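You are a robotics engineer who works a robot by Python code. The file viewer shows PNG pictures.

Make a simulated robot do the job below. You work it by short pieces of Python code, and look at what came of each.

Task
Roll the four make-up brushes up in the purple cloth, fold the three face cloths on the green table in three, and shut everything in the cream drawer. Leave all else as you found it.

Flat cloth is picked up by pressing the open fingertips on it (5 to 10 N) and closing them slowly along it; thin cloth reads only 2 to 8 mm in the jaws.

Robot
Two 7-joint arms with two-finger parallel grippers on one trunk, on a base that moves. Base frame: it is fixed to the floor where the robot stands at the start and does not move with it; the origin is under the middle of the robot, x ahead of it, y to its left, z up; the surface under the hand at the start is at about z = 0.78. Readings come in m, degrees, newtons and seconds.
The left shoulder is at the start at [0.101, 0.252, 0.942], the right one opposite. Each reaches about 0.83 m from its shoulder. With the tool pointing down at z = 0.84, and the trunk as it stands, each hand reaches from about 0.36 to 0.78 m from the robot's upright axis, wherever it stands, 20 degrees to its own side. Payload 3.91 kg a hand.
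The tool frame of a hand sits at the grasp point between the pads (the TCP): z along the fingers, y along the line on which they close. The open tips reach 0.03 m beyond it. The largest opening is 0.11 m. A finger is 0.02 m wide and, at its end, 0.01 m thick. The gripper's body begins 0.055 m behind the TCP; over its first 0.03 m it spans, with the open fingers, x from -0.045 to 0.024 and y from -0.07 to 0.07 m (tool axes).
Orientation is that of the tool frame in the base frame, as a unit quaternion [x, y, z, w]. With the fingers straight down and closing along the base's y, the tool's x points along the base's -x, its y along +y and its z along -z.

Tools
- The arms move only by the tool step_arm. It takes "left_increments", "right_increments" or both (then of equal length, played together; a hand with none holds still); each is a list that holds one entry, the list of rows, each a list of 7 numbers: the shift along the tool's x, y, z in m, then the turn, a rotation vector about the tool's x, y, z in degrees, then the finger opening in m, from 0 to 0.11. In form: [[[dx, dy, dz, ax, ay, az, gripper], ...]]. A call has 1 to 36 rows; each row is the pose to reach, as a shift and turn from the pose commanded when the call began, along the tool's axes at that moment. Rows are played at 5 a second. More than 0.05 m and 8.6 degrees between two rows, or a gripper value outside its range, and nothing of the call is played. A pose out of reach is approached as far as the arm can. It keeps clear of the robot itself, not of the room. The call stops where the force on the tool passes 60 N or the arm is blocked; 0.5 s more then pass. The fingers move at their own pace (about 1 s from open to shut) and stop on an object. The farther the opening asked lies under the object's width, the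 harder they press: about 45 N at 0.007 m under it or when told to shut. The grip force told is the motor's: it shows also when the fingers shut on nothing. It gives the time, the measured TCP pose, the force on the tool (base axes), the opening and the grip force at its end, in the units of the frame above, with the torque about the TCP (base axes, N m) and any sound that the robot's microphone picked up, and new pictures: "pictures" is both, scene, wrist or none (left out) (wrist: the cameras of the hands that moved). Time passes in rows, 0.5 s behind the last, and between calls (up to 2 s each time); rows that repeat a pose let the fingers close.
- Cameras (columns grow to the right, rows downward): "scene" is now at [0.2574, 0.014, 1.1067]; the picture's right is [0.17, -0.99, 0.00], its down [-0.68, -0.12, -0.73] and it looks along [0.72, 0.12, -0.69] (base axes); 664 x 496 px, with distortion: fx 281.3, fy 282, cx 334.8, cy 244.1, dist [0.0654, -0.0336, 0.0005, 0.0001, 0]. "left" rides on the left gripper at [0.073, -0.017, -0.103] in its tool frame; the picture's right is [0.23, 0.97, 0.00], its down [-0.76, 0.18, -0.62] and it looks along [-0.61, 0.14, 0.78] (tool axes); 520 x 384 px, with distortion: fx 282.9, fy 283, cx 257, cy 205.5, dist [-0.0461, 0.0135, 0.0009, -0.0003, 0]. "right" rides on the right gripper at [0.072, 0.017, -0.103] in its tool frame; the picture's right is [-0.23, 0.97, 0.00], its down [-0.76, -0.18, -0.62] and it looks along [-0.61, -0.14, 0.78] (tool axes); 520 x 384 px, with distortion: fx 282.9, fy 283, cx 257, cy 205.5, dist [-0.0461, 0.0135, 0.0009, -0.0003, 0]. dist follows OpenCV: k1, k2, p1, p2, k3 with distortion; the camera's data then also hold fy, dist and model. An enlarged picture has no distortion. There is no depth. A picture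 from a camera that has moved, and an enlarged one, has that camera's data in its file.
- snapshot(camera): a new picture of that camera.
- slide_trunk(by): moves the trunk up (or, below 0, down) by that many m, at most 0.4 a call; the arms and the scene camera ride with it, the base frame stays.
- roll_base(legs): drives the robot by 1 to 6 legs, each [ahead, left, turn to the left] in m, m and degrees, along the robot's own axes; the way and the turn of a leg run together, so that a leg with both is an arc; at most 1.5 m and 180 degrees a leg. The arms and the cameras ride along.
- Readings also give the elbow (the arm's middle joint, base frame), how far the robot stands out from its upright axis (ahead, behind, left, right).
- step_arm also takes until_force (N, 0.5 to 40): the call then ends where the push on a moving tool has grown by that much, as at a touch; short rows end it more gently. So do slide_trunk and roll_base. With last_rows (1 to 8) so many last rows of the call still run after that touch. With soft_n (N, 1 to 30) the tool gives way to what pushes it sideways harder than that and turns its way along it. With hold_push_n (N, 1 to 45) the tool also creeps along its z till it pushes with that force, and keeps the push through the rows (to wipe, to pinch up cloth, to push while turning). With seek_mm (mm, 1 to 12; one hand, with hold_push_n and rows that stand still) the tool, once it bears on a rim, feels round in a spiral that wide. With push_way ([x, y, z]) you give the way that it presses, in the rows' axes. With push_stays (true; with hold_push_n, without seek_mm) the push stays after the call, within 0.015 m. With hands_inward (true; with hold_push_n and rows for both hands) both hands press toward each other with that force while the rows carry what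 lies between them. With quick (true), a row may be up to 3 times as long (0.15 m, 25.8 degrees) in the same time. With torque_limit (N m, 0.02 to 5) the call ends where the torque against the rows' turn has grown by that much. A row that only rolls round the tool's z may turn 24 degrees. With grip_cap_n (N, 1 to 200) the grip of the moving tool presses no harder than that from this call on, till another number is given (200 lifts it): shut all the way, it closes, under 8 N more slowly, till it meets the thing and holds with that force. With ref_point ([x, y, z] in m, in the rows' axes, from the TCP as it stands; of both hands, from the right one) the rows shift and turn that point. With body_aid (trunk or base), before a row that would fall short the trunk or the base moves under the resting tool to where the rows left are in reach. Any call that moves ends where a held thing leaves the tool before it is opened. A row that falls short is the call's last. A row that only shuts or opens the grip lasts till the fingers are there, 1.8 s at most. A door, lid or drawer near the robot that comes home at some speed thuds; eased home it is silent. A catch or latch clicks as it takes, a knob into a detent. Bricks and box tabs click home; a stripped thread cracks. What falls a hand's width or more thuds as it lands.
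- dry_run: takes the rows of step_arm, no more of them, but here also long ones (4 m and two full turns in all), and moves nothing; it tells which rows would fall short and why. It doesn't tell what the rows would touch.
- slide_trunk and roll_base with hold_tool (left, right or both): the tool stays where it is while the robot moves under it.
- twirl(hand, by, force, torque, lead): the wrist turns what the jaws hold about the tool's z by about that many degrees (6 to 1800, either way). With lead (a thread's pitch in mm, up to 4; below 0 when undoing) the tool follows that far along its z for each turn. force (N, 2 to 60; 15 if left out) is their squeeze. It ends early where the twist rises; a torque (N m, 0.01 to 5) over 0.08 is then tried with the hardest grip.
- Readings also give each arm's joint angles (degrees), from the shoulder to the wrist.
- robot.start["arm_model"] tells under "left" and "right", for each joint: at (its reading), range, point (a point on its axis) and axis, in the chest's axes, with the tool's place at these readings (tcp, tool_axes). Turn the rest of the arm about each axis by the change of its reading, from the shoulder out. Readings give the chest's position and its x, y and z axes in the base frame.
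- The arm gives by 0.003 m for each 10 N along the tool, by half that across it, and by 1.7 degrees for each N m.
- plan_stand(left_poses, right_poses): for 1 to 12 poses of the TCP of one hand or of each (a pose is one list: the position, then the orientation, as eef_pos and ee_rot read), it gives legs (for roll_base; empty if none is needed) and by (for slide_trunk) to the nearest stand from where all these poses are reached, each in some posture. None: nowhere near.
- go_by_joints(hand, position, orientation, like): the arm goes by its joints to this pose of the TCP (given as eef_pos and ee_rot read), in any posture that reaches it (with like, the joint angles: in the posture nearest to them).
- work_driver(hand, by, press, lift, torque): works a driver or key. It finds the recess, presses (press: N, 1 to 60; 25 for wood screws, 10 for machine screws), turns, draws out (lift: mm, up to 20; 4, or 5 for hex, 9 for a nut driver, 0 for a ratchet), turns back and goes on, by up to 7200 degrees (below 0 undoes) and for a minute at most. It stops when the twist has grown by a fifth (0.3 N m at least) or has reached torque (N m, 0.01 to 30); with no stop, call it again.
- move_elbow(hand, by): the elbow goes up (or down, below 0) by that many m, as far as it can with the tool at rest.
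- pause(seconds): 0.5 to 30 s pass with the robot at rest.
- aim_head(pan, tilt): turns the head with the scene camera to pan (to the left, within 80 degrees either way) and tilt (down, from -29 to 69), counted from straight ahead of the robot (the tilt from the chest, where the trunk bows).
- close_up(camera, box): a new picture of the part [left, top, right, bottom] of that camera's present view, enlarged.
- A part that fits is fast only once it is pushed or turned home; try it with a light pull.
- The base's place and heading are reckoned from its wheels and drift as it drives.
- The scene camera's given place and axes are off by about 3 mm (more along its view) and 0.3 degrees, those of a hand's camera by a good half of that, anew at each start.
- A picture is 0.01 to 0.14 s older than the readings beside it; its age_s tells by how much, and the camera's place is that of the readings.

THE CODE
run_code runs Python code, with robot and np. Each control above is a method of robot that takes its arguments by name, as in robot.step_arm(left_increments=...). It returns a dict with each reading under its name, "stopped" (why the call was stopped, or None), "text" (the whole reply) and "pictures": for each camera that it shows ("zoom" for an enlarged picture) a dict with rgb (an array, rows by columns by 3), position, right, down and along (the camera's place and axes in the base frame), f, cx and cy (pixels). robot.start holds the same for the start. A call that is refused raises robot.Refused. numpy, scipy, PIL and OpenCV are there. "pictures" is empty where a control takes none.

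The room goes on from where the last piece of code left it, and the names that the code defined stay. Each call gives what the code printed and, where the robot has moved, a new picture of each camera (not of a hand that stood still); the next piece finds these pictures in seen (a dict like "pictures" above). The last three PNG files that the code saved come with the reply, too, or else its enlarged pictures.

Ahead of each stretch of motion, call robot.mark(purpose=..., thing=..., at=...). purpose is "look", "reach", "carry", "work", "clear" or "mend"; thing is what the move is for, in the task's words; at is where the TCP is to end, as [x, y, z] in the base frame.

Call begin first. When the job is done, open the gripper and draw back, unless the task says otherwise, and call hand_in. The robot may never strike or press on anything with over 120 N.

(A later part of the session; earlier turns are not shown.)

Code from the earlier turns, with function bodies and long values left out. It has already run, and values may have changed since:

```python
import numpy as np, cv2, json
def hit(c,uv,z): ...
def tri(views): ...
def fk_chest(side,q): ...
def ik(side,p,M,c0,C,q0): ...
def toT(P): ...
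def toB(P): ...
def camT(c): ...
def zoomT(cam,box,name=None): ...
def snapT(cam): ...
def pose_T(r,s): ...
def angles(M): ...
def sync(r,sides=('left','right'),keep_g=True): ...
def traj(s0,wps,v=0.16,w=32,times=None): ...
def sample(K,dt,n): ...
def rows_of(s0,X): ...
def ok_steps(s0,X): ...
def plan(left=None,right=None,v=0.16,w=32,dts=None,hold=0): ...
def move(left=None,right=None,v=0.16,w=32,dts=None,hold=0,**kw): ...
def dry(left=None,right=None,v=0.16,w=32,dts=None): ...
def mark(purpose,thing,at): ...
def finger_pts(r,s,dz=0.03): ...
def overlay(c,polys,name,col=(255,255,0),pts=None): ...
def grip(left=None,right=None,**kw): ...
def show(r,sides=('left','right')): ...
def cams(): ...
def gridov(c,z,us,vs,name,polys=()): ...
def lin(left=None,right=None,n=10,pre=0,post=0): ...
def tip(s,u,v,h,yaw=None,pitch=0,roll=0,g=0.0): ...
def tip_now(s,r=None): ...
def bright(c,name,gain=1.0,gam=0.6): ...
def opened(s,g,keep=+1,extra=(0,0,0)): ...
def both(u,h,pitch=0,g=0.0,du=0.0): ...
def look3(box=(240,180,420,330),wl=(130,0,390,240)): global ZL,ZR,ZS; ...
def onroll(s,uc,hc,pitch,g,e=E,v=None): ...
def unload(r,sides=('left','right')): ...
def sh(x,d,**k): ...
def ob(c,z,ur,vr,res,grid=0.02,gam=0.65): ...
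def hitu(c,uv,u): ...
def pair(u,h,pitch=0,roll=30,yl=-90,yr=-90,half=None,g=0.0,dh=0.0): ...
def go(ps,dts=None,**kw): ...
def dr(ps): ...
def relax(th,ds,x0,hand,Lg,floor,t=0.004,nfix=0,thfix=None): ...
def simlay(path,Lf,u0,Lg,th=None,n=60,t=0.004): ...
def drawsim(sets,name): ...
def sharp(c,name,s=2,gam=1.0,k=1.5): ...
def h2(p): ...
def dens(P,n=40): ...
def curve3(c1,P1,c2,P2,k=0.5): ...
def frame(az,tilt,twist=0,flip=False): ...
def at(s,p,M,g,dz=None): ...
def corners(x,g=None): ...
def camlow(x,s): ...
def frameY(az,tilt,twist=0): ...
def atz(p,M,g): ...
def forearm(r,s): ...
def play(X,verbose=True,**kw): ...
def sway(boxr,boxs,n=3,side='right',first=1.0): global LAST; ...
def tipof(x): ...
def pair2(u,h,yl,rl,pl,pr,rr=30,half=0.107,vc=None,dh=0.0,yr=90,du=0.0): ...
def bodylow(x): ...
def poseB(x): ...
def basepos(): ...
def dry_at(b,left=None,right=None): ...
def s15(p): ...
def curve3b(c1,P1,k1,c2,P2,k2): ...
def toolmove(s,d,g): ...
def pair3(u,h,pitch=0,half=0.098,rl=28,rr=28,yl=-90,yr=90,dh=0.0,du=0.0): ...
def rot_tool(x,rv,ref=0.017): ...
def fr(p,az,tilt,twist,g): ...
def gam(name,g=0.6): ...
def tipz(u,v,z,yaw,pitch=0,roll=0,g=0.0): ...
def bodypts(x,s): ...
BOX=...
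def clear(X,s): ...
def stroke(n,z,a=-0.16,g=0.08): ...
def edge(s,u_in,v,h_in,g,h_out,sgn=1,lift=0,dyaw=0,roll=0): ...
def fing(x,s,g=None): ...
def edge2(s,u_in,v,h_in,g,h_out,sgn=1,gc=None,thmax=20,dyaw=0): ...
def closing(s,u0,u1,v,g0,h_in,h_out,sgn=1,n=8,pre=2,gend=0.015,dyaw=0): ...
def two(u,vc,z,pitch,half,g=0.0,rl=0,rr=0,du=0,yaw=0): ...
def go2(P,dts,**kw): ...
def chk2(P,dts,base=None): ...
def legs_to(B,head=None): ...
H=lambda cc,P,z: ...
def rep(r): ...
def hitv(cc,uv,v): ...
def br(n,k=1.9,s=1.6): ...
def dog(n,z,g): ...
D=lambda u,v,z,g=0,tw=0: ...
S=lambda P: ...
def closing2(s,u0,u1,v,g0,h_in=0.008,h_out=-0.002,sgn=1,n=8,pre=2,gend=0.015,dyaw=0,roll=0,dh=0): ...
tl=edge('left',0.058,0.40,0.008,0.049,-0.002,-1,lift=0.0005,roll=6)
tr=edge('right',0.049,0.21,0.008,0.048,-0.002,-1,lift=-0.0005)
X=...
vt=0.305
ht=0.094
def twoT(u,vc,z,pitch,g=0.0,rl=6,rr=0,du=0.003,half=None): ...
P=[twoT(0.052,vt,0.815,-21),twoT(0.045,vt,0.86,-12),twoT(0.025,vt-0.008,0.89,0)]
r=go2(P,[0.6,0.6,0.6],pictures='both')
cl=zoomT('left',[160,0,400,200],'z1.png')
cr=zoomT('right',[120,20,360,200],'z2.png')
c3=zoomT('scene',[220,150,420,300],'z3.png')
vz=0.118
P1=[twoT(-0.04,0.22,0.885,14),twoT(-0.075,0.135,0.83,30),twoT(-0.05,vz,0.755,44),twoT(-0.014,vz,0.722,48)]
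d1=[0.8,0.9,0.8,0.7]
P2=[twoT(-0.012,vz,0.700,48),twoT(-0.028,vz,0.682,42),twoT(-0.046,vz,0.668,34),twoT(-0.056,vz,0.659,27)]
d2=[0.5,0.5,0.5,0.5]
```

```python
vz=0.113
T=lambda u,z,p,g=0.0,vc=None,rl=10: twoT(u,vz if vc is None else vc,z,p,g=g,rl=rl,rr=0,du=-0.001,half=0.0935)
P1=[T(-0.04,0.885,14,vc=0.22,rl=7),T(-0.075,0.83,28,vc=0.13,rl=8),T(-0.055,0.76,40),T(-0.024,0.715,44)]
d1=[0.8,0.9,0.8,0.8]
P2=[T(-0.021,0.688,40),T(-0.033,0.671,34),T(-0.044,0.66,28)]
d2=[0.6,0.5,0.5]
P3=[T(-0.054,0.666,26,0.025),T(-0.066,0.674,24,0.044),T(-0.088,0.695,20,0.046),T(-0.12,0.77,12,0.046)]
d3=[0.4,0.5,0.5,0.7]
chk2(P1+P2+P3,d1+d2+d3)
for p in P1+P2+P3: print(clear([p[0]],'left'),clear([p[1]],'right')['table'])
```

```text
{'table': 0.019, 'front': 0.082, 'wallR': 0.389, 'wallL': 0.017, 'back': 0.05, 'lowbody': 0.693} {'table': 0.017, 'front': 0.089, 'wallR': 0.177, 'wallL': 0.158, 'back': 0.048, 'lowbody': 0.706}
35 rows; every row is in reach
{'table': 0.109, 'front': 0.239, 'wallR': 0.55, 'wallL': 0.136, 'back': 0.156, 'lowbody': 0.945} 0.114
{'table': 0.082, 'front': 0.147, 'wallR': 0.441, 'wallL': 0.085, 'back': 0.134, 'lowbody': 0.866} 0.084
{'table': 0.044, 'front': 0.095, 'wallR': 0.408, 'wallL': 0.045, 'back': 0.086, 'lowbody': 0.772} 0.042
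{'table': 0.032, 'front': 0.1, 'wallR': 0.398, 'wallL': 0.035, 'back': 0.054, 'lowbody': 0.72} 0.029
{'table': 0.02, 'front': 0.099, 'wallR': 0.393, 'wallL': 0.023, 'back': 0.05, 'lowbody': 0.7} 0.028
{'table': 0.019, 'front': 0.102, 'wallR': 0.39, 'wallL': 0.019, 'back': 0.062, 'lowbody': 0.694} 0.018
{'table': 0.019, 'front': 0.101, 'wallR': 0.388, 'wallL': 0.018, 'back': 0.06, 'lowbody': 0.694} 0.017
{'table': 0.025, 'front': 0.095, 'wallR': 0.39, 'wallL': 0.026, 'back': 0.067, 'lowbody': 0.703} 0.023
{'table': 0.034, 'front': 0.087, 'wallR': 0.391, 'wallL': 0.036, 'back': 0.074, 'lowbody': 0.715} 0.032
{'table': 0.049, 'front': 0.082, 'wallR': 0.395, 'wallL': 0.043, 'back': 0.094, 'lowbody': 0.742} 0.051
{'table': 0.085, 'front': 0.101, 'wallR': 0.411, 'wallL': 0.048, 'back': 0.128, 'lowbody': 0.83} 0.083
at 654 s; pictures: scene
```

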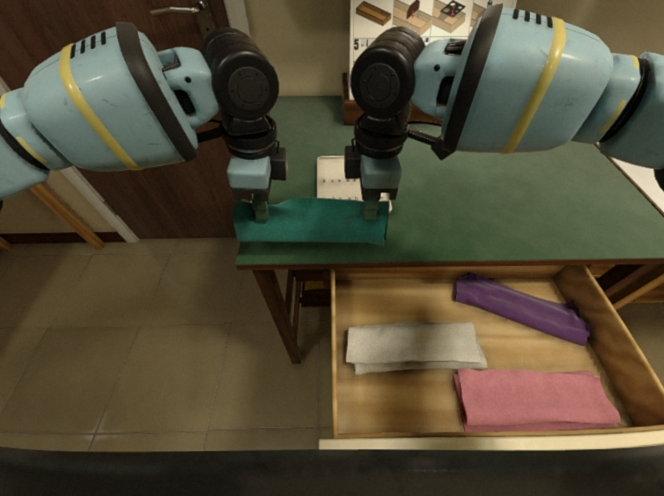

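```python
mark('carry','teal face cloth',P2[-1][0])
r=go2(P1,d1,pictures='both')
print(forearm(r,'left'),forearm(r,'right'))
cl=zoomT('left',[120,0,440,240],'z1.png');cr=zoomT('right',[80,0,400,240],'z2.png');br('z1.png',1.6,1.3);br('z2.png',1.6,1.3)
```

```text
left p [-0.0442  0.2022  0.7377] ang [-89.8  43.7  10. ] F [ 0.1 -0.2 -0.3] gap 0.0061 gf 20.0 q [ 110   -8 -118   92   38  -89   22]
right p [-0.0452  0.0201  0.7413] ang [89.6 44.  -0.2] F [-0.   1.  -0.4] gap 0.0061 gf 24.6 q [ 105   56 -114  125   10  -64    8]
  t 657.4 stopped:  ['stops so far: 1']
(array([-0.126,  0.45 ,  1.01 ]), array([-0.175,  0.178,  0.873]), np.float64(0.199)) (array([-0.267, -0.241,  1.016]), array([-0.177,  0.021,  0.878]), np.float64(0.202))
at 658 s; pictures: scene, right, left, z1.png, z2.png
```

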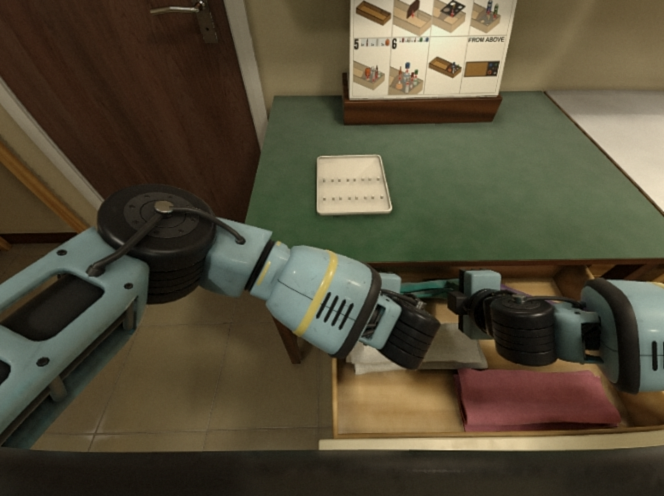

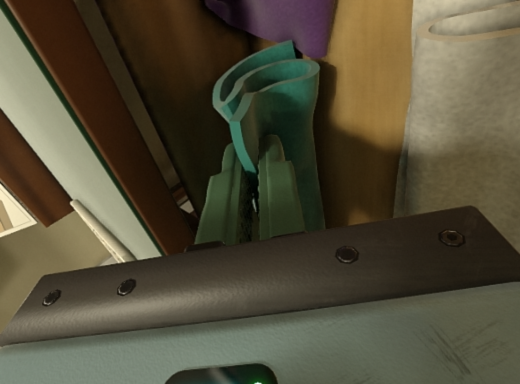

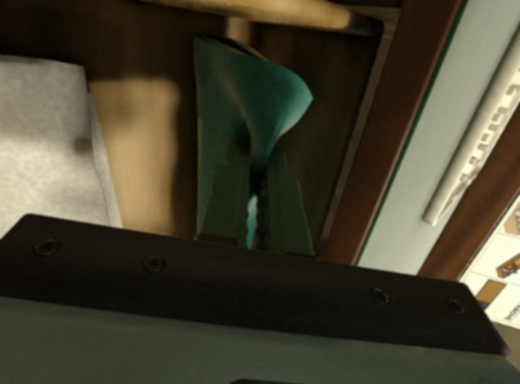

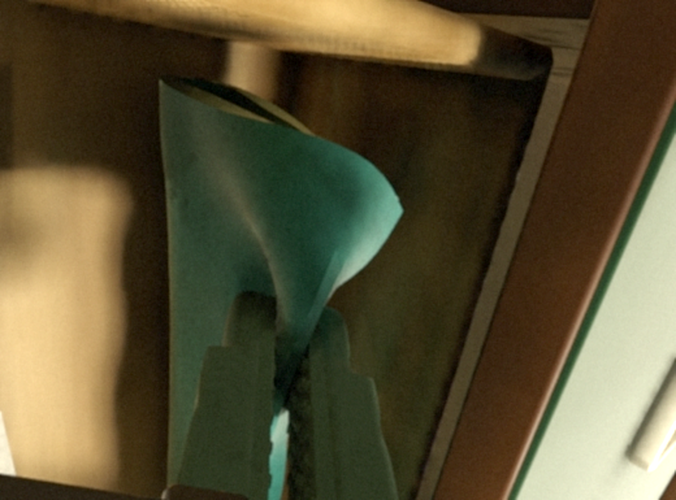

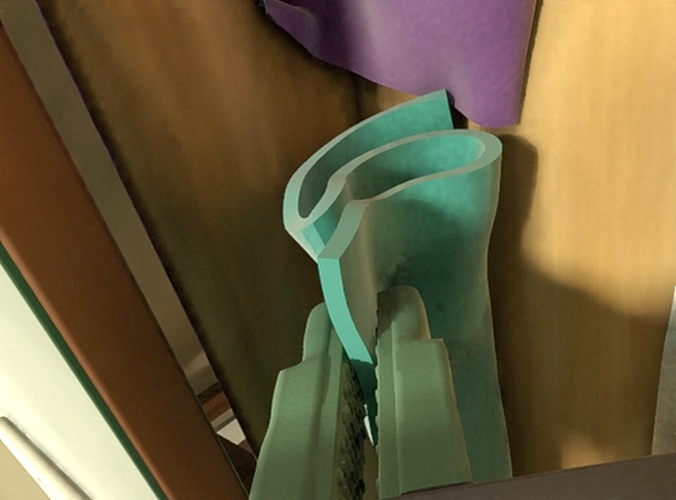

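```python
print([hitv(cr,np.array([490,140])/1.3,v).tolist() for v in (-0.006,-0.01,-0.014)],[hitv(cr,np.array([445,92])/1.3,v).tolist() for v in (-0.012,-0.016,-0.02)])
print([hit(cl,np.array([162,80])/1.3,z).round(3).tolist() for z in (0.66,0.67,0.68)],[hit(cr,np.array([[497,150],[497,300],[510,460]])/1.3,z).round(3).tolist() for z in (0.67,0.68)])
print('roll corner',H(cr,np.array([[518,125],[455,110],[360,80]])/1.3,0.66),'white far',H(cr,np.array([[674,290],[655,450]])/1.3,0.655))
for u,z,p in [(0.0,0.71,54),(0.005,0.705,56),(0.005,0.695,55),(0.0,0.69,52),(-0.012,0.68,47),(-0.02,0.675,43),(-0.03,0.668,38),(-0.045,0.66,30)]:
    q=T(u,z,p,rl=12);print(u,z,p,clear([q[0]],'left'),clear([q[1]],'right')['table'])
```

```text
[[-0.012, -0.006, 0.644], [-0.022, -0.01, 0.657], [-0.032, -0.014, 0.671]] [[0.037, -0.012, 0.602], [0.021, -0.016, 0.622], [0.005, -0.02, 0.642]]
[[-0.025, 0.259, 0.66], [-0.031, 0.26, 0.67], [-0.038, 0.26, 0.68]] [[[-0.033, -0.011, 0.67], [-0.028, 0.033, 0.67], [-0.026, 0.103, 0.67]], [[-0.041, -0.014, 0.68], [-0.036, 0.027, 0.68], [-0.034, 0.091, 0.68]]]
roll corner [[-0.034, -0.014, 0.66], [-0.013, -0.019, 0.66], [0.022, -0.03, 0.66]] white far [[-0.075, 0.03, 0.655], [-0.074, 0.089, 0.655]]
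0.0 0.71 54 {'table': 0.018, 'front': 0.072, 'wallR': 0.393, 'wallL': 0.018, 'back': 0.031, 'lowbody': 0.694} 0.015
0.005 0.705 56 {'table': 0.021, 'front': 0.062, 'wallR': 0.392, 'wallL': 0.013, 'back': 0.026, 'lowbody': 0.685} 0.018
0.005 0.695 55 {'table': 0.023, 'front': 0.058, 'wallR': 0.39, 'wallL': 0.012, 'back': 0.026, 'lowbody': 0.677} 0.027
0.0 0.69 52 {'table': 0.021, 'front': 0.065, 'wallR': 0.389, 'wallL': 0.013, 'back': 0.031, 'lowbody': 0.678} 0.028
-0.012 0.68 47 {'table': 0.023, 'front': 0.072, 'wallR': 0.387, 'wallL': 0.011, 'back': 0.042, 'lowbody': 0.677} 0.025
-0.02 0.675 43 {'table': 0.024, 'front': 0.081, 'wallR': 0.386, 'wallL': 0.011, 'back': 0.05, 'lowbody': 0.68} 0.023
-0.03 0.668 38 {'table': 0.024, 'front': 0.087, 'wallR': 0.384, 'wallL': 0.012, 'back': 0.059, 'lowbody': 0.682} 0.022
-0.045 0.66 30 {'table': 0.024, 'front': 0.097, 'wallR': 0.382, 'wallL': 0.016, 'back': 0.065, 'lowbody': 0.688} 0.022
at 658 s; pictures: none, as the robot has not moved
```

```python
P2=[T(-0.008,0.712,52,rl=11),T(0.005,0.702,56,rl=12),T(0.001,0.689,53,rl=12),T(-0.015,0.677,45,rl=12),T(-0.034,0.666,36,rl=12),T(-0.043,0.66,31,rl=12)]
d2=[0.5,0.5,0.5,0.5,0.5,0.5]
chk2(P2,d2)
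r=go2(P2,d2,pictures='wrist')
cl=zoomT('left',[120,0,440,240],'z1.png');cr=zoomT('right',[80,0,400,240],'z2.png');br('z1.png',2,1.3);br('z2.png',1.8,1.3)
```

```text
{'table': 0.021, 'front': 0.058, 'wallR': 0.382, 'wallL': 0.011, 'back': 0.026, 'lowbody': 0.675} {'table': 0.017, 'front': 0.065, 'wallR': 0.177, 'wallL': 0.198, 'back': 0.024, 'lowbody': 0.688}
15 rows; every row is in reach
left p [-0.0581  0.2006  0.6872] ang [-89.8  30.8  12.1] F [ 0.7 -0.1  1. ] gap 0.006 gf 20.2 q [ 102   -8 -113   83   44  -86   12]
right p [-0.058   0.0205  0.6909] ang [89.7 31.   0.1] F [0.6 0.8 0.1] gap 0.006 gf 23.6 q [ 105   52 -116  119   24  -58    3]
  t 661.2 stopped:  ['stops so far: 1']
at 661 s; pictures: scene, right, left, z1.png, z2.png
```

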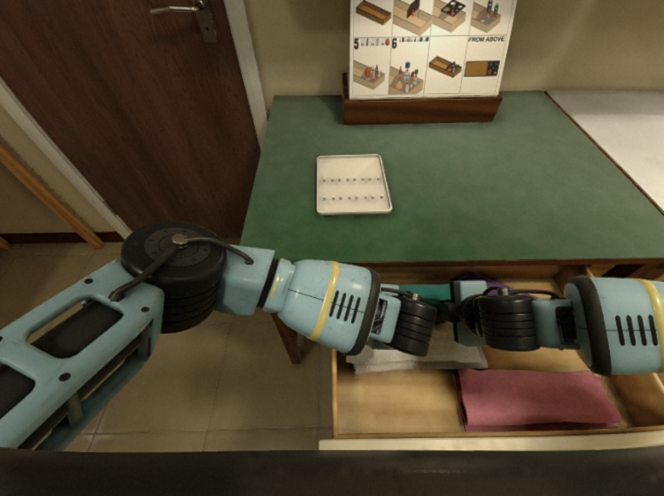

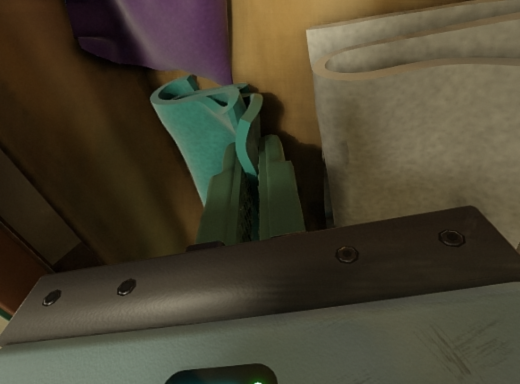

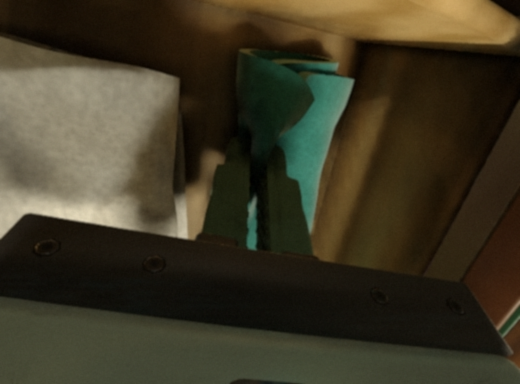

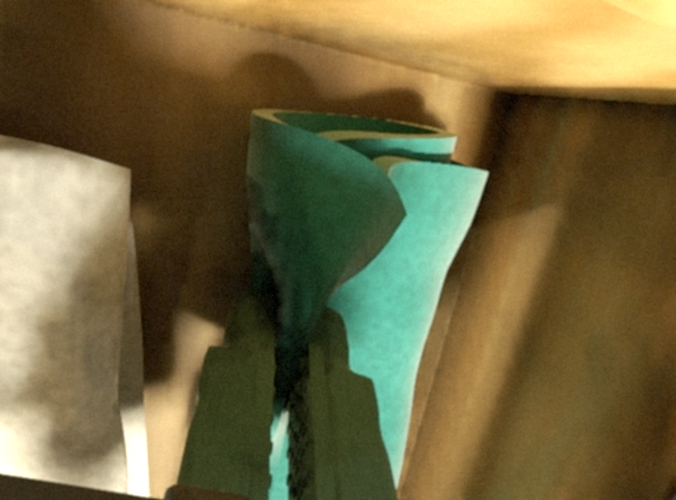

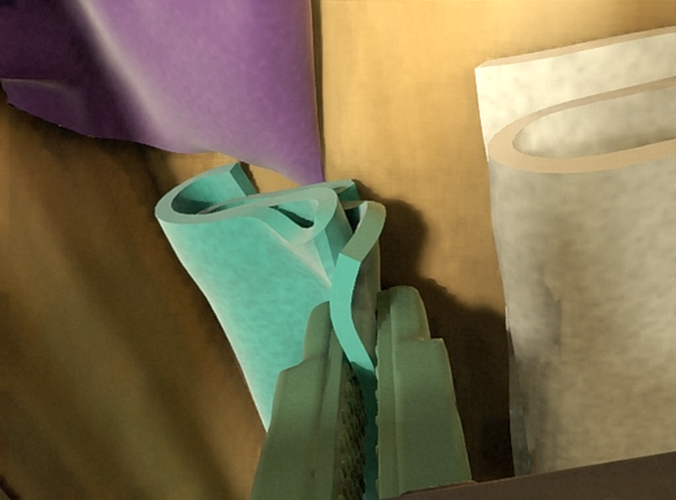

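```python
P=[T(-0.058,0.672,33,rl=12),T(-0.073,0.676,33,rl=12)]
chk2(P,[0.4,0.4])
mark('mend','teal face cloth',P[-1][0])
r=go2(P,[0.4,0.4],pictures='wrist')
cl=zoomT('left',[120,0,440,240],'z1.png');cr=zoomT('right',[80,0,400,240],'z2.png');br('z1.png',2,1.3);br('z2.png',1.8,1.3)
```

```text
{'table': 0.031, 'front': 0.064, 'wallR': 0.384, 'wallL': 0.018, 'back': 0.073, 'lowbody': 0.69} {'table': 0.029, 'front': 0.067, 'wallR': 0.177, 'wallL': 0.198, 'back': 0.075, 'lowbody': 0.705}
4 rows; every row is in reach
left p [-0.0883  0.2009  0.7018] ang [-89.6  32.4  12.1] F [ 0.3 -0.2 -0.3] gap 0.006 gf 19.4 q [ 102   -8 -113   90   43  -91   18]
right p [-0.0897  0.0199  0.7064] ang [89.9 32.6  0.2] F [ 0.   0.6 -0.4] gap 0.006 gf 24.2 q [ 105   56 -118  126   19  -62    6]
  t 662.3 stopped:  ['stops so far: 1']
at 662 s; pictures: scene, right, left, z1.png, z2.png
```

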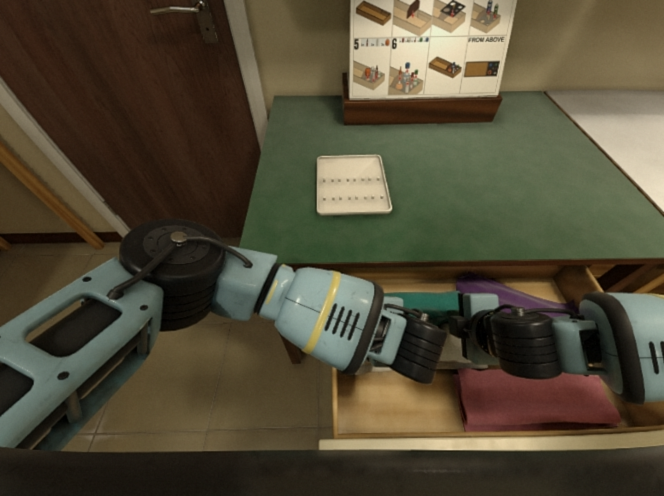

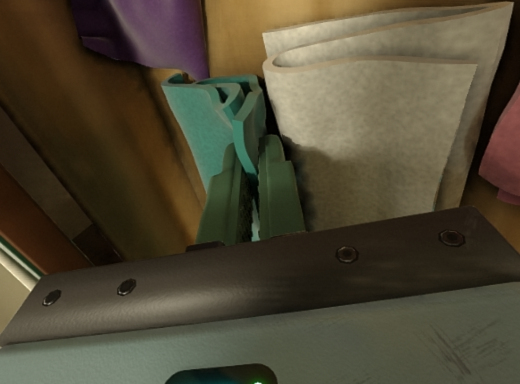

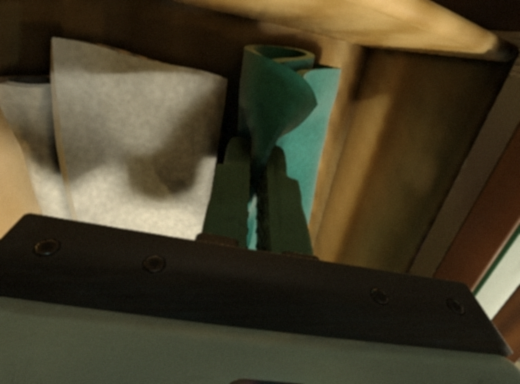

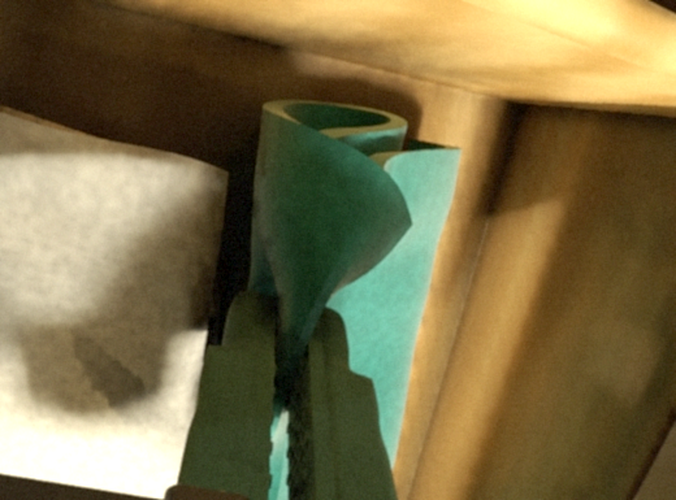

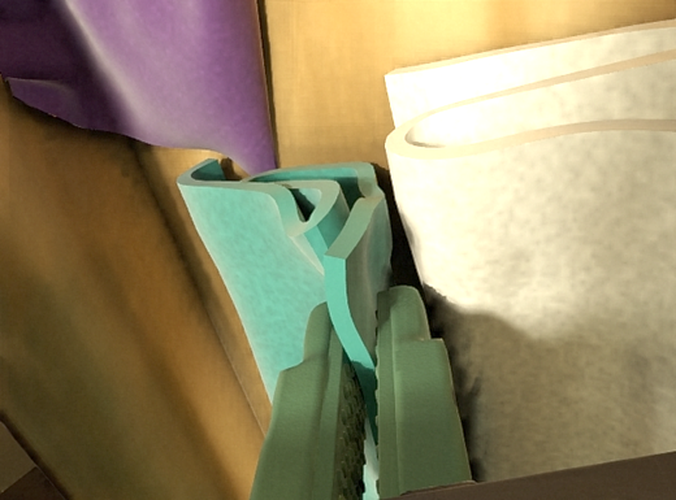

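```python
vs=0.104
P=[T(-0.066,0.715,30,rl=9,vc=0.108),T(-0.068,0.746,26,rl=7,vc=vs),T(-0.082,0.729,24,rl=7,vc=vs),T(-0.104,0.706,23,rl=7,vc=vs),T(-0.124,0.688,21,rl=7,vc=vs),T(-0.137,0.675,20,rl=7,vc=vs)]
dts=[0.5,0.6,0.6,0.5,0.5,0.5]
chk2(P,dts)
mark('carry','teal face cloth',P[-1][0])
r=go2(P,dts,pictures='wrist')
cl=zoomT('left',[120,0,440,240],'z1.png');cr=zoomT('right',[80,0,400,240],'z2.png');br('z1.png',1.7,1.3);br('z2.png',1.6,1.3)
```

```text
{'table': 0.053, 'front': 0.03, 'wallR': 0.389, 'wallL': 0.037, 'back': 0.095, 'lowbody': 0.712} {'table': 0.054, 'front': 0.036, 'wallR': 0.171, 'wallL': 0.2, 'back': 0.093, 'lowbody': 0.726}
16 rows; every row is in reach
left p [-0.1459  0.1936  0.7045] ang [-89.8  19.9   7. ] F [ 0.1 -0.   0.3] gap 0.0059 gf 19.9 q [ 100   -5 -108   96   50  -91   19]
right p [-0.1471  0.0115  0.7078] ang [89.8 20.   0.2] F [ 0.4  0.4 -0.1] gap 0.0062 gf 19.1 q [ 107   60 -120  132   33  -64    0]
  t 666.0 stopped:  ['stops so far: 1']
at 666 s; pictures: scene, right, left, z1.png, z2.png
```

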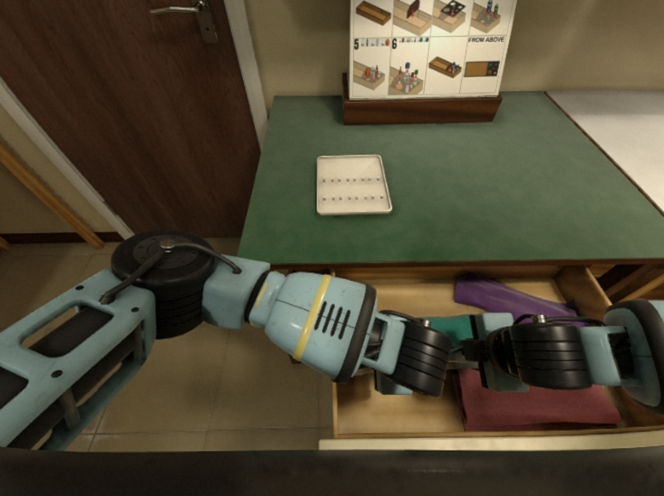

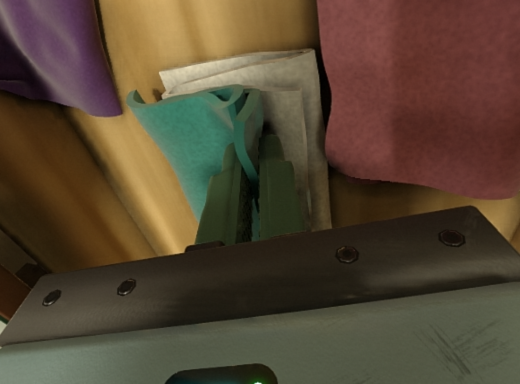

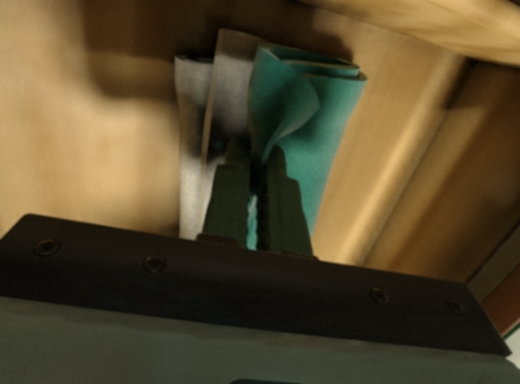

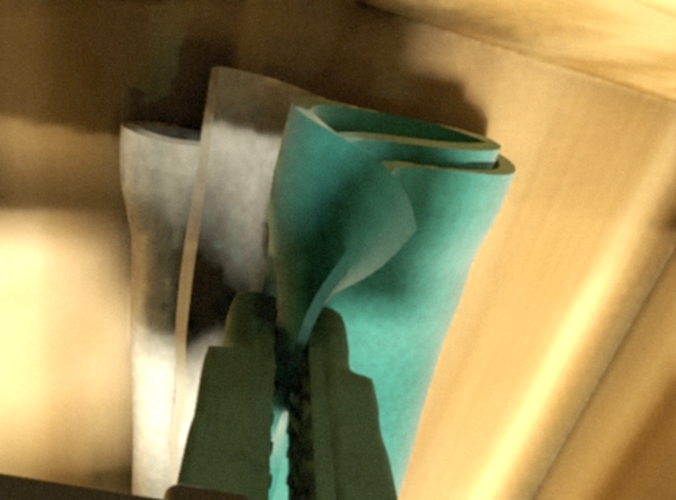

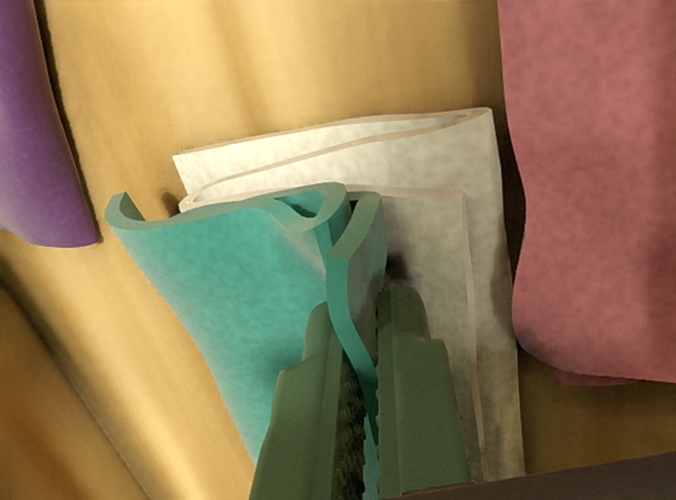

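```python
P=[T(-0.145,0.674,19,rl=7,vc=vs),T(-0.157,0.675,13,0.03,rl=7,vc=vs),T(-0.172,0.679,7,0.05,rl=7,vc=vs),T(-0.186,0.70,2,0.054,rl=6,vc=vs),twoT(-0.16,0.13,0.79,2,g=0.05,rl=2,du=0,half=0.14),twoT(-0.11,0.17,0.87,4,g=0.05,rl=0,du=0,half=0.21)]
dts=[0.3,0.6,0.5,0.5,0.7,0.8]
chk2(P,dts)
```

```text
{'table': 0.101, 'front': 0.02, 'wallR': 0.39, 'wallL': 0.018, 'back': 0.143, 'lowbody': 0.725} {'table': 0.099, 'front': 0.025, 'wallR': 0.171, 'wallL': 0.208, 'back': 0.144, 'lowbody': 0.736}
17 rows; every row is in reach
at 666 s; pictures: scene
```

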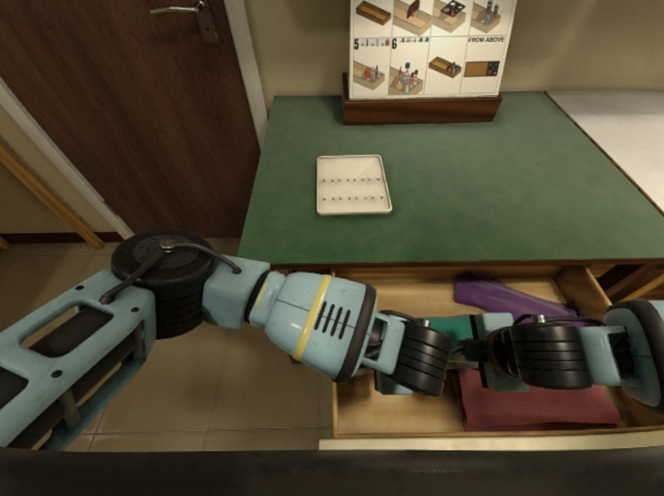

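```python
P[4]=twoT(-0.165,0.108,0.79,2,g=0.05,rl=3,du=0,half=0.11);P[5]=twoT(-0.11,0.15,0.87,4,g=0.05,rl=0,du=0,half=0.18)
chk2(P,dts)
mark('clear','teal face cloth',P[-1][0])
r=go2(P,dts,pictures='both')
c=zoomT('scene',[325,285,515,410],'z1.png');br('z1.png',1.4,1.6)
```

```text
{'table': 0.101, 'front': 0.02, 'wallR': 0.39, 'wallL': 0.039, 'back': 0.143, 'lowbody': 0.725} {'table': 0.099, 'front': 0.024, 'wallR': 0.171, 'wallL': 0.208, 'back': 0.143, 'lowbody': 0.736}
18 rows; every row is in reach
left p [-0.1104  0.3303  0.9014] ang [-89.7   3.6  -0.2] F [-0.1  0.2  0.3] gap 0.0501 gf 0.0 q [ 112   25  -79  119   82 -100    4]
right p [-0.1131 -0.0297  0.9053] ang [89.9  3.6  0.3] F [-0.   0.4 -0.3] gap 0.0516 gf 0.1 q [ 136   67 -106  128   91  -83  -32]
  t 670.0 stopped:  ['stops so far: 1']
at 670 s; pictures: scene, right, left, z1.png
```

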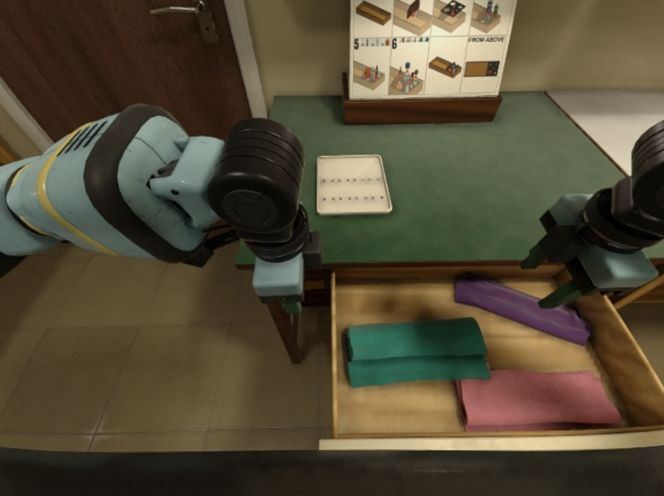

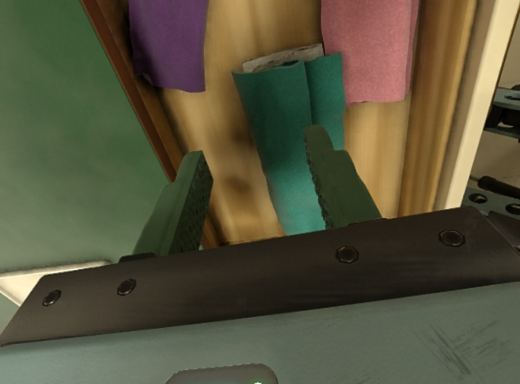

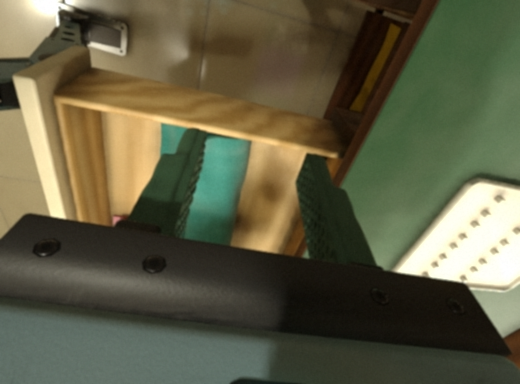

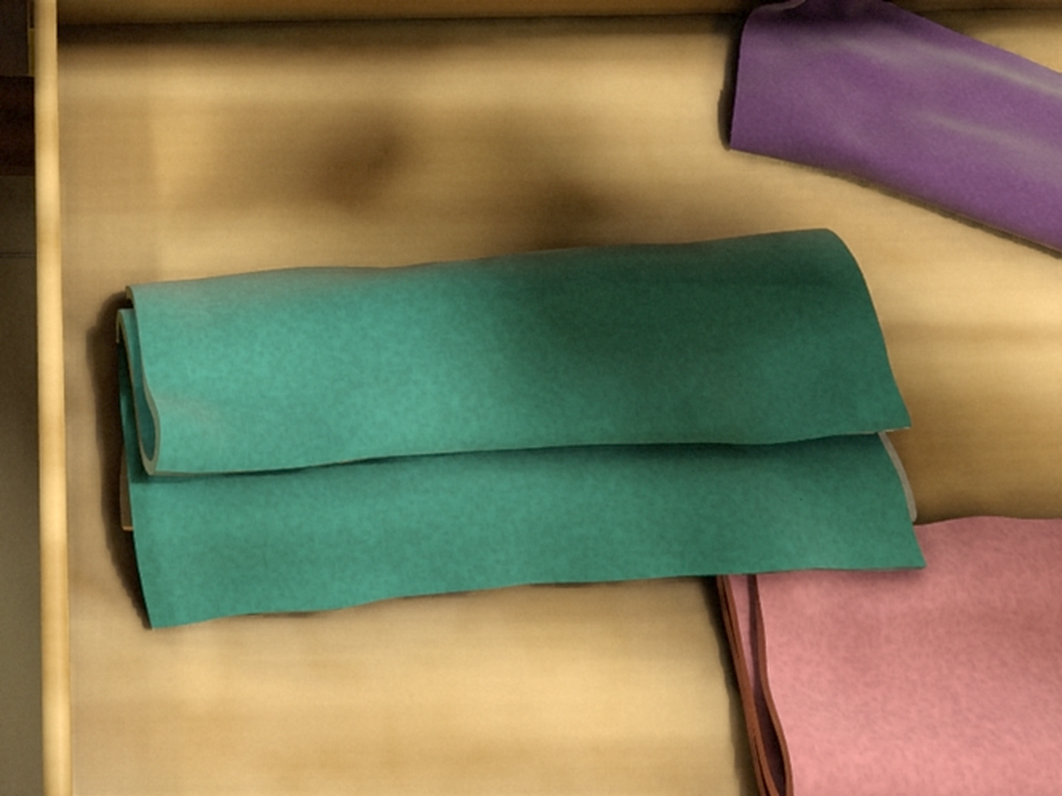

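```python
for z in (0.66,0.675):
    print(z,'near edge',H(c,np.array([[150,628],[330,605],[530,585],[925,568]])/1.6,z))
    print(z,'nose',H(c,np.array([[152,475],[330,464],[560,447],[740,444],[910,428]])/1.6,z))
    print(z,'far',H(c,np.array([[128,287],[330,268],[560,250],[830,230]])/1.6,z),'loop L',H(c,np.array([[120,310]])/1.6,z))
cr=zoomT('right',[215,25,375,145],'z2.png');br('z2.png',1.8,1.8)
c2=zoomT('scene',[335,315,395,395],'z3.png');br('z3.png',1.5,1.4)
```

```text
0.66 near edge [[-0.199, 0.239, 0.66], [-0.194, 0.178, 0.66], [-0.189, 0.109, 0.66], [-0.188, -0.026, 0.66]]
0.66 nose [[-0.15, 0.235, 0.66], [-0.148, 0.172, 0.66], [-0.144, 0.089, 0.66], [-0.145, 0.025, 0.66], [-0.141, -0.038, 0.66]]
0.66 far [[-0.081, 0.24, 0.66], [-0.076, 0.162, 0.66], [-0.071, 0.073, 0.66], [-0.066, -0.034, 0.66]] loop L [[-0.09, 0.243, 0.66]]
0.675 near edge [[-0.202, 0.24, 0.675], [-0.197, 0.181, 0.675], [-0.192, 0.114, 0.675], [-0.191, -0.019, 0.675]]
0.675 nose [[-0.154, 0.236, 0.675], [-0.152, 0.175, 0.675], [-0.149, 0.094, 0.675], [-0.15, 0.031, 0.675], [-0.146, -0.03, 0.675]]
0.675 far [[-0.087, 0.241, 0.675], [-0.082, 0.165, 0.675], [-0.077, 0.078, 0.675], [-0.072, -0.026, 0.675]] loop L [[-0.096, 0.244, 0.675]]
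at 670 s; pictures: z2.png, z3.png
```

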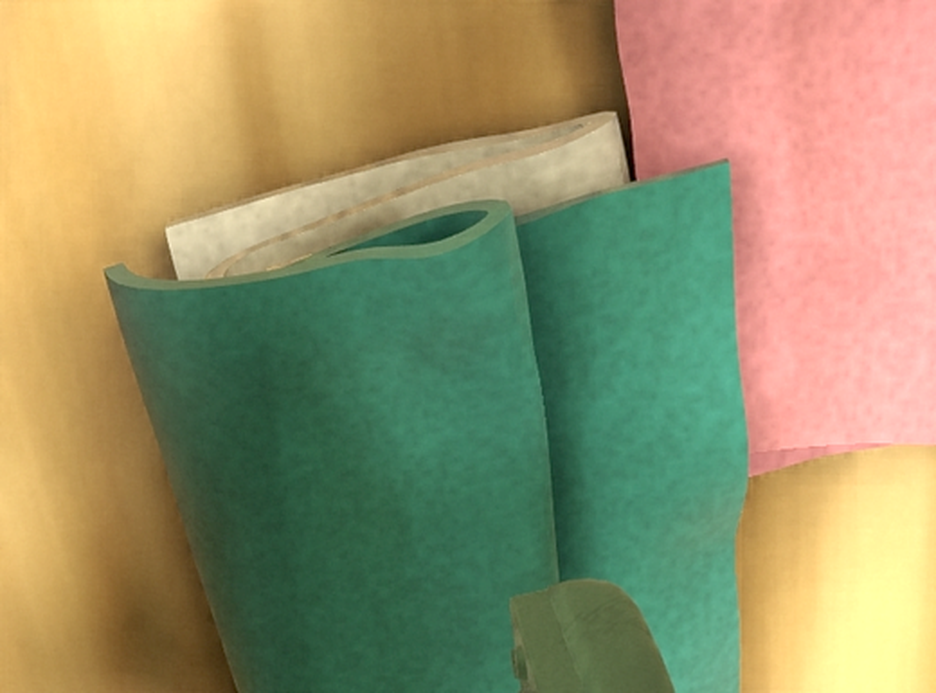

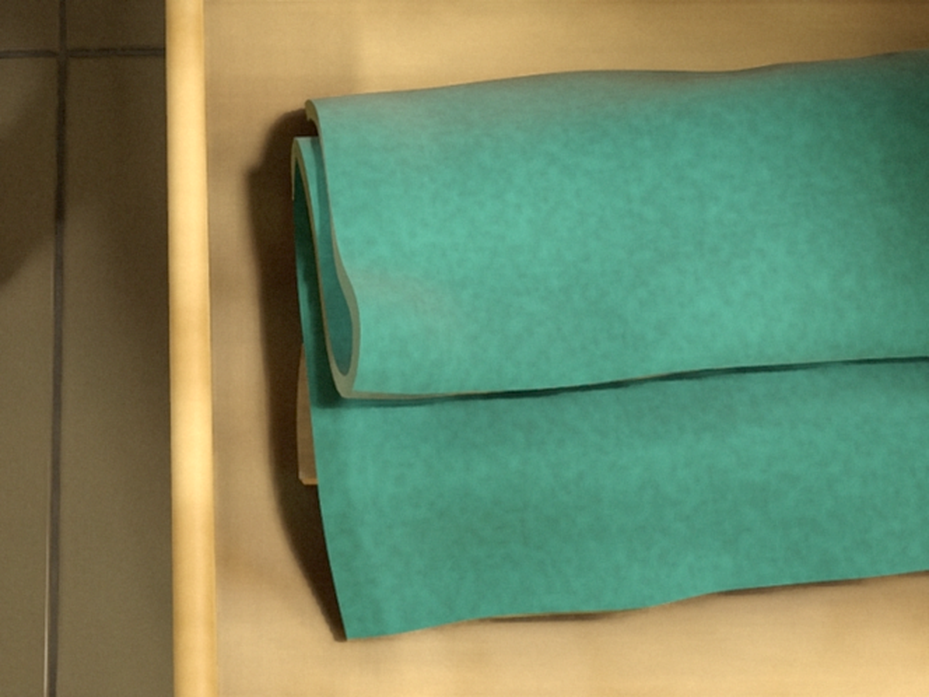

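```python
for nm,a,b in [('near corner',(925,568),(729,161)),('nose',(910,428),(508,204)),('far corner',(830,230),(106,270))]:
    print(nm,tri([(c,np.array(a)/1.6),(cr,np.array(b)/1.8)]))
for z in (0.666,0.675,0.685):
    print(z,'nose R cam',H(cr,np.array([[510,205],[535,360],[556,560]])/1.8,z+0.0045),'edge',H(cr,np.array([[729,161],[745,450],[740,650]])/1.8,z+0.0045))
print(cr['position'],c['position'])
```

```text
near corner (array([-0.1899, -0.0247,  0.6644]), array([0.0013, 0.0013]))
nose (array([-0.1477, -0.0293,  0.6771]), array([0.0013, 0.0013]))
far corner (array([-0.068 , -0.0322,  0.663 ]), array([0.0007, 0.0007]))
0.666 nose R cam [[-0.149, -0.028, 0.67], [-0.151, 0.001, 0.67], [-0.15, 0.044, 0.67]] edge [[-0.19, -0.027, 0.67], [-0.191, 0.028, 0.67], [-0.188, 0.074, 0.67]]
0.675 nose R cam [[-0.149, -0.03, 0.68], [-0.15, -0.002, 0.68], [-0.15, 0.04, 0.68]] edge [[-0.189, -0.029, 0.68], [-0.189, 0.025, 0.68], [-0.187, 0.069, 0.68]]
0.685 nose R cam [[-0.149, -0.032, 0.69], [-0.15, -0.005, 0.69], [-0.149, 0.036, 0.69]] edge [[-0.187, -0.031, 0.69], [-0.188, 0.021, 0.69], [-0.185, 0.064, 0.69]]
[-0.1371 -0.1034  1.0062] [-0.3155  0.2741  1.2481]
at 670 s; pictures: none, as the robot has not moved
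```

```python
def nosep(s,u_in,v,z_in,g,pitch=-3,gc=None,roll=0):
    th=np.radians(pitch);z=z_in+(0.0045 if s=='right' else 0)
    return tipz(u_in-g/2*np.cos(th),v,z-g/2*np.sin(th),-90 if s=='left' else 90,pitch,roll,g if gc is None else gc)
hl=nosep('left',-0.124,0.198,0.692,0.04);hr=nosep('right',-0.120,0.006,0.692,0.04)
WL=[sh(hl,[0.005,0.015,0.11]),hl];WR=[sh(hr,[0.005,-0.005,0.11]),hr]
X=plan(left=WL,right=WR);print(clear(X['left'],'left'),clear(X['right'],'right'));dry(left=WL,right=WR)
mark('mend','teal face cloth',hl)
r=move(left=WL,right=WR)
r=play(lin(left=nosep('left',-0.124,0.198,0.663,0.04),right=nosep('right',-0.120,0.006,0.663,0.04),n=6,post=1),until_force=3,pictures='wrist')
print(r['left_wrist_torque'],r['right_wrist_torque'])
cl=zoomT('left',[120,20,420,245],'z1.png');cr=zoomT('right',[100,20,400,245],'z2.png');br('z1.png',1.7,1.3);br('z2.png',1.6,1.3)
```

```text
{'table': 0.065, 'front': 0.071, 'wallR': 0.406, 'wallL': 0.049, 'back': 0.109, 'lowbody': 0.774} {'table': 0.062, 'front': 0.077, 'wallR': 0.178, 'wallL': 0.214, 'back': 0.106, 'lowbody': 0.779}
10 rows; every row is in reach
!! off left [ 0.0024 -0.0009  0.0016]
left p [-0.14    0.1971  0.7246] ang [-89.7  -3.2   0. ] F [-0.3  0.2  0.4] gap 0.0403 gf 0.1 q [ 97   2 -95  92  70 -86   4]
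right p [-0.1394  0.0069  0.7274] ang [89.8 -3.4  0.2] F [0.3 0.4 0. ] gap 0.0416 gf 0.1 q [ 117   55 -118  121   74  -66  -23]
  t 672.5 stopped:  ['stops so far: 1']
left p [-0.1405  0.1977  0.6967] ang [-89.7  -3.1   0.1] F [0.3 0.3 2.2] gap 0.0403 gf 0.2 q [ 95   2 -96  90  67 -83   2]
right p [-0.1393  0.007   0.7008] ang [89.7 -3.   0.2] F [0.9 0.2 2.2] gap 0.0396 gf 0.6 q [ 113   54 -118  118   71  -64  -22]
  t 674.6 stopped: stopped in row 7 (right hand): the force on the tool changed by as much as was asked; the commanded pose now l ['stops so far: 1']
[0.0, -0.1, 0.01] [-0.04, -0.09, -0.01]
at 675 s; pictures: scene, right, left, z1.png, z2.png
```

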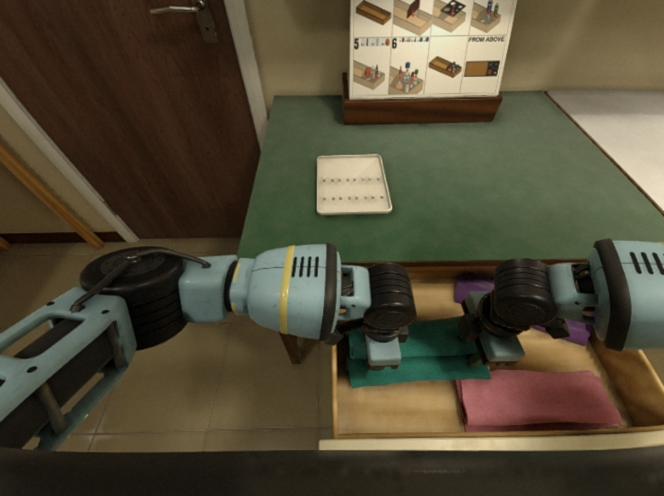

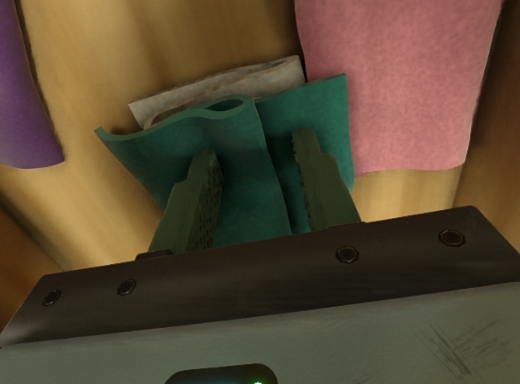

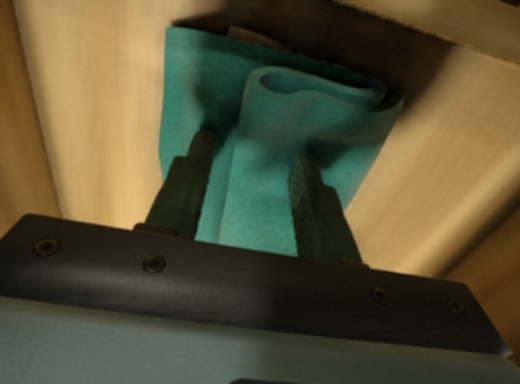

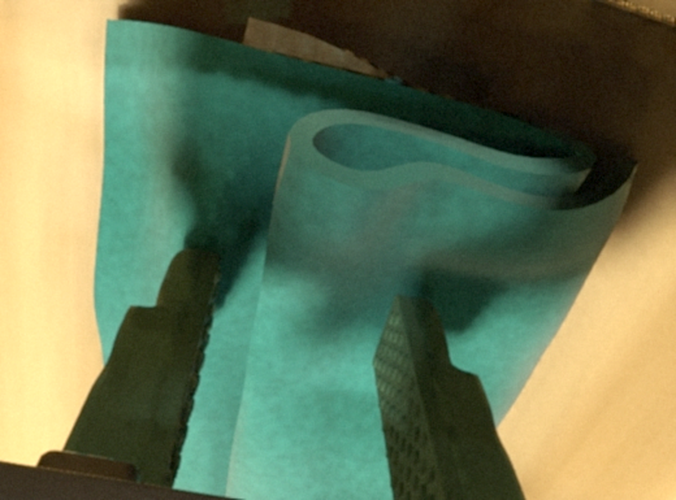

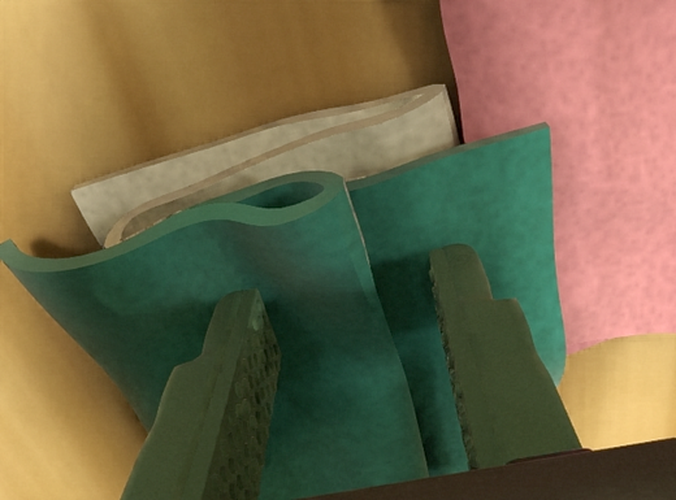

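```python
sync(r)
def nclose(s,u0,u1,v,z):
    X=[]
    for i in range(6):
        t=(i+1)/6;g=0.04+(0.012-0.04)*t
        X.append(nosep(s,u0+(u1-u0)*t,v,z,g,pitch=-min(10,np.degrees(np.arcsin(0.0036/g)))))
    for gc in (0.004,0,0):
        x=X[5].copy();x[6]=gc;X.append(x)
    return np.array(X)
r=play({'left':nclose('left',-0.123,-0.126,0.198,0.666),'right':nclose('right',-0.120,-0.123,0.006,0.6657)},pictures='wrist')
cl=zoomT('left',[120,20,420,245],'z1.png');cr=zoomT('right',[100,20,400,245],'z2.png');br('z1.png',1.7,1.3);br('z2.png',1.6,1.3)
```

```text
left p [-0.1269  0.1974  0.697 ] ang [-90.2 -10.3  -0.3] F [-0.  -1.2  3.1] gap 0.0049 gf 22.8 q [ 94   1 -93  82  74 -84  -6]
right p [-0.1239  0.0061  0.701 ] ang [ 90.2 -10.2  -0.1] F [0.8 1.3 2.2] gap 0.006 gf 20.2 q [ 113   50 -117  110   83  -67  -31]
  t 677.5 stopped:  ['stops so far: 1']
at 678 s; pictures: scene, right, left, z1.png, z2.png
```

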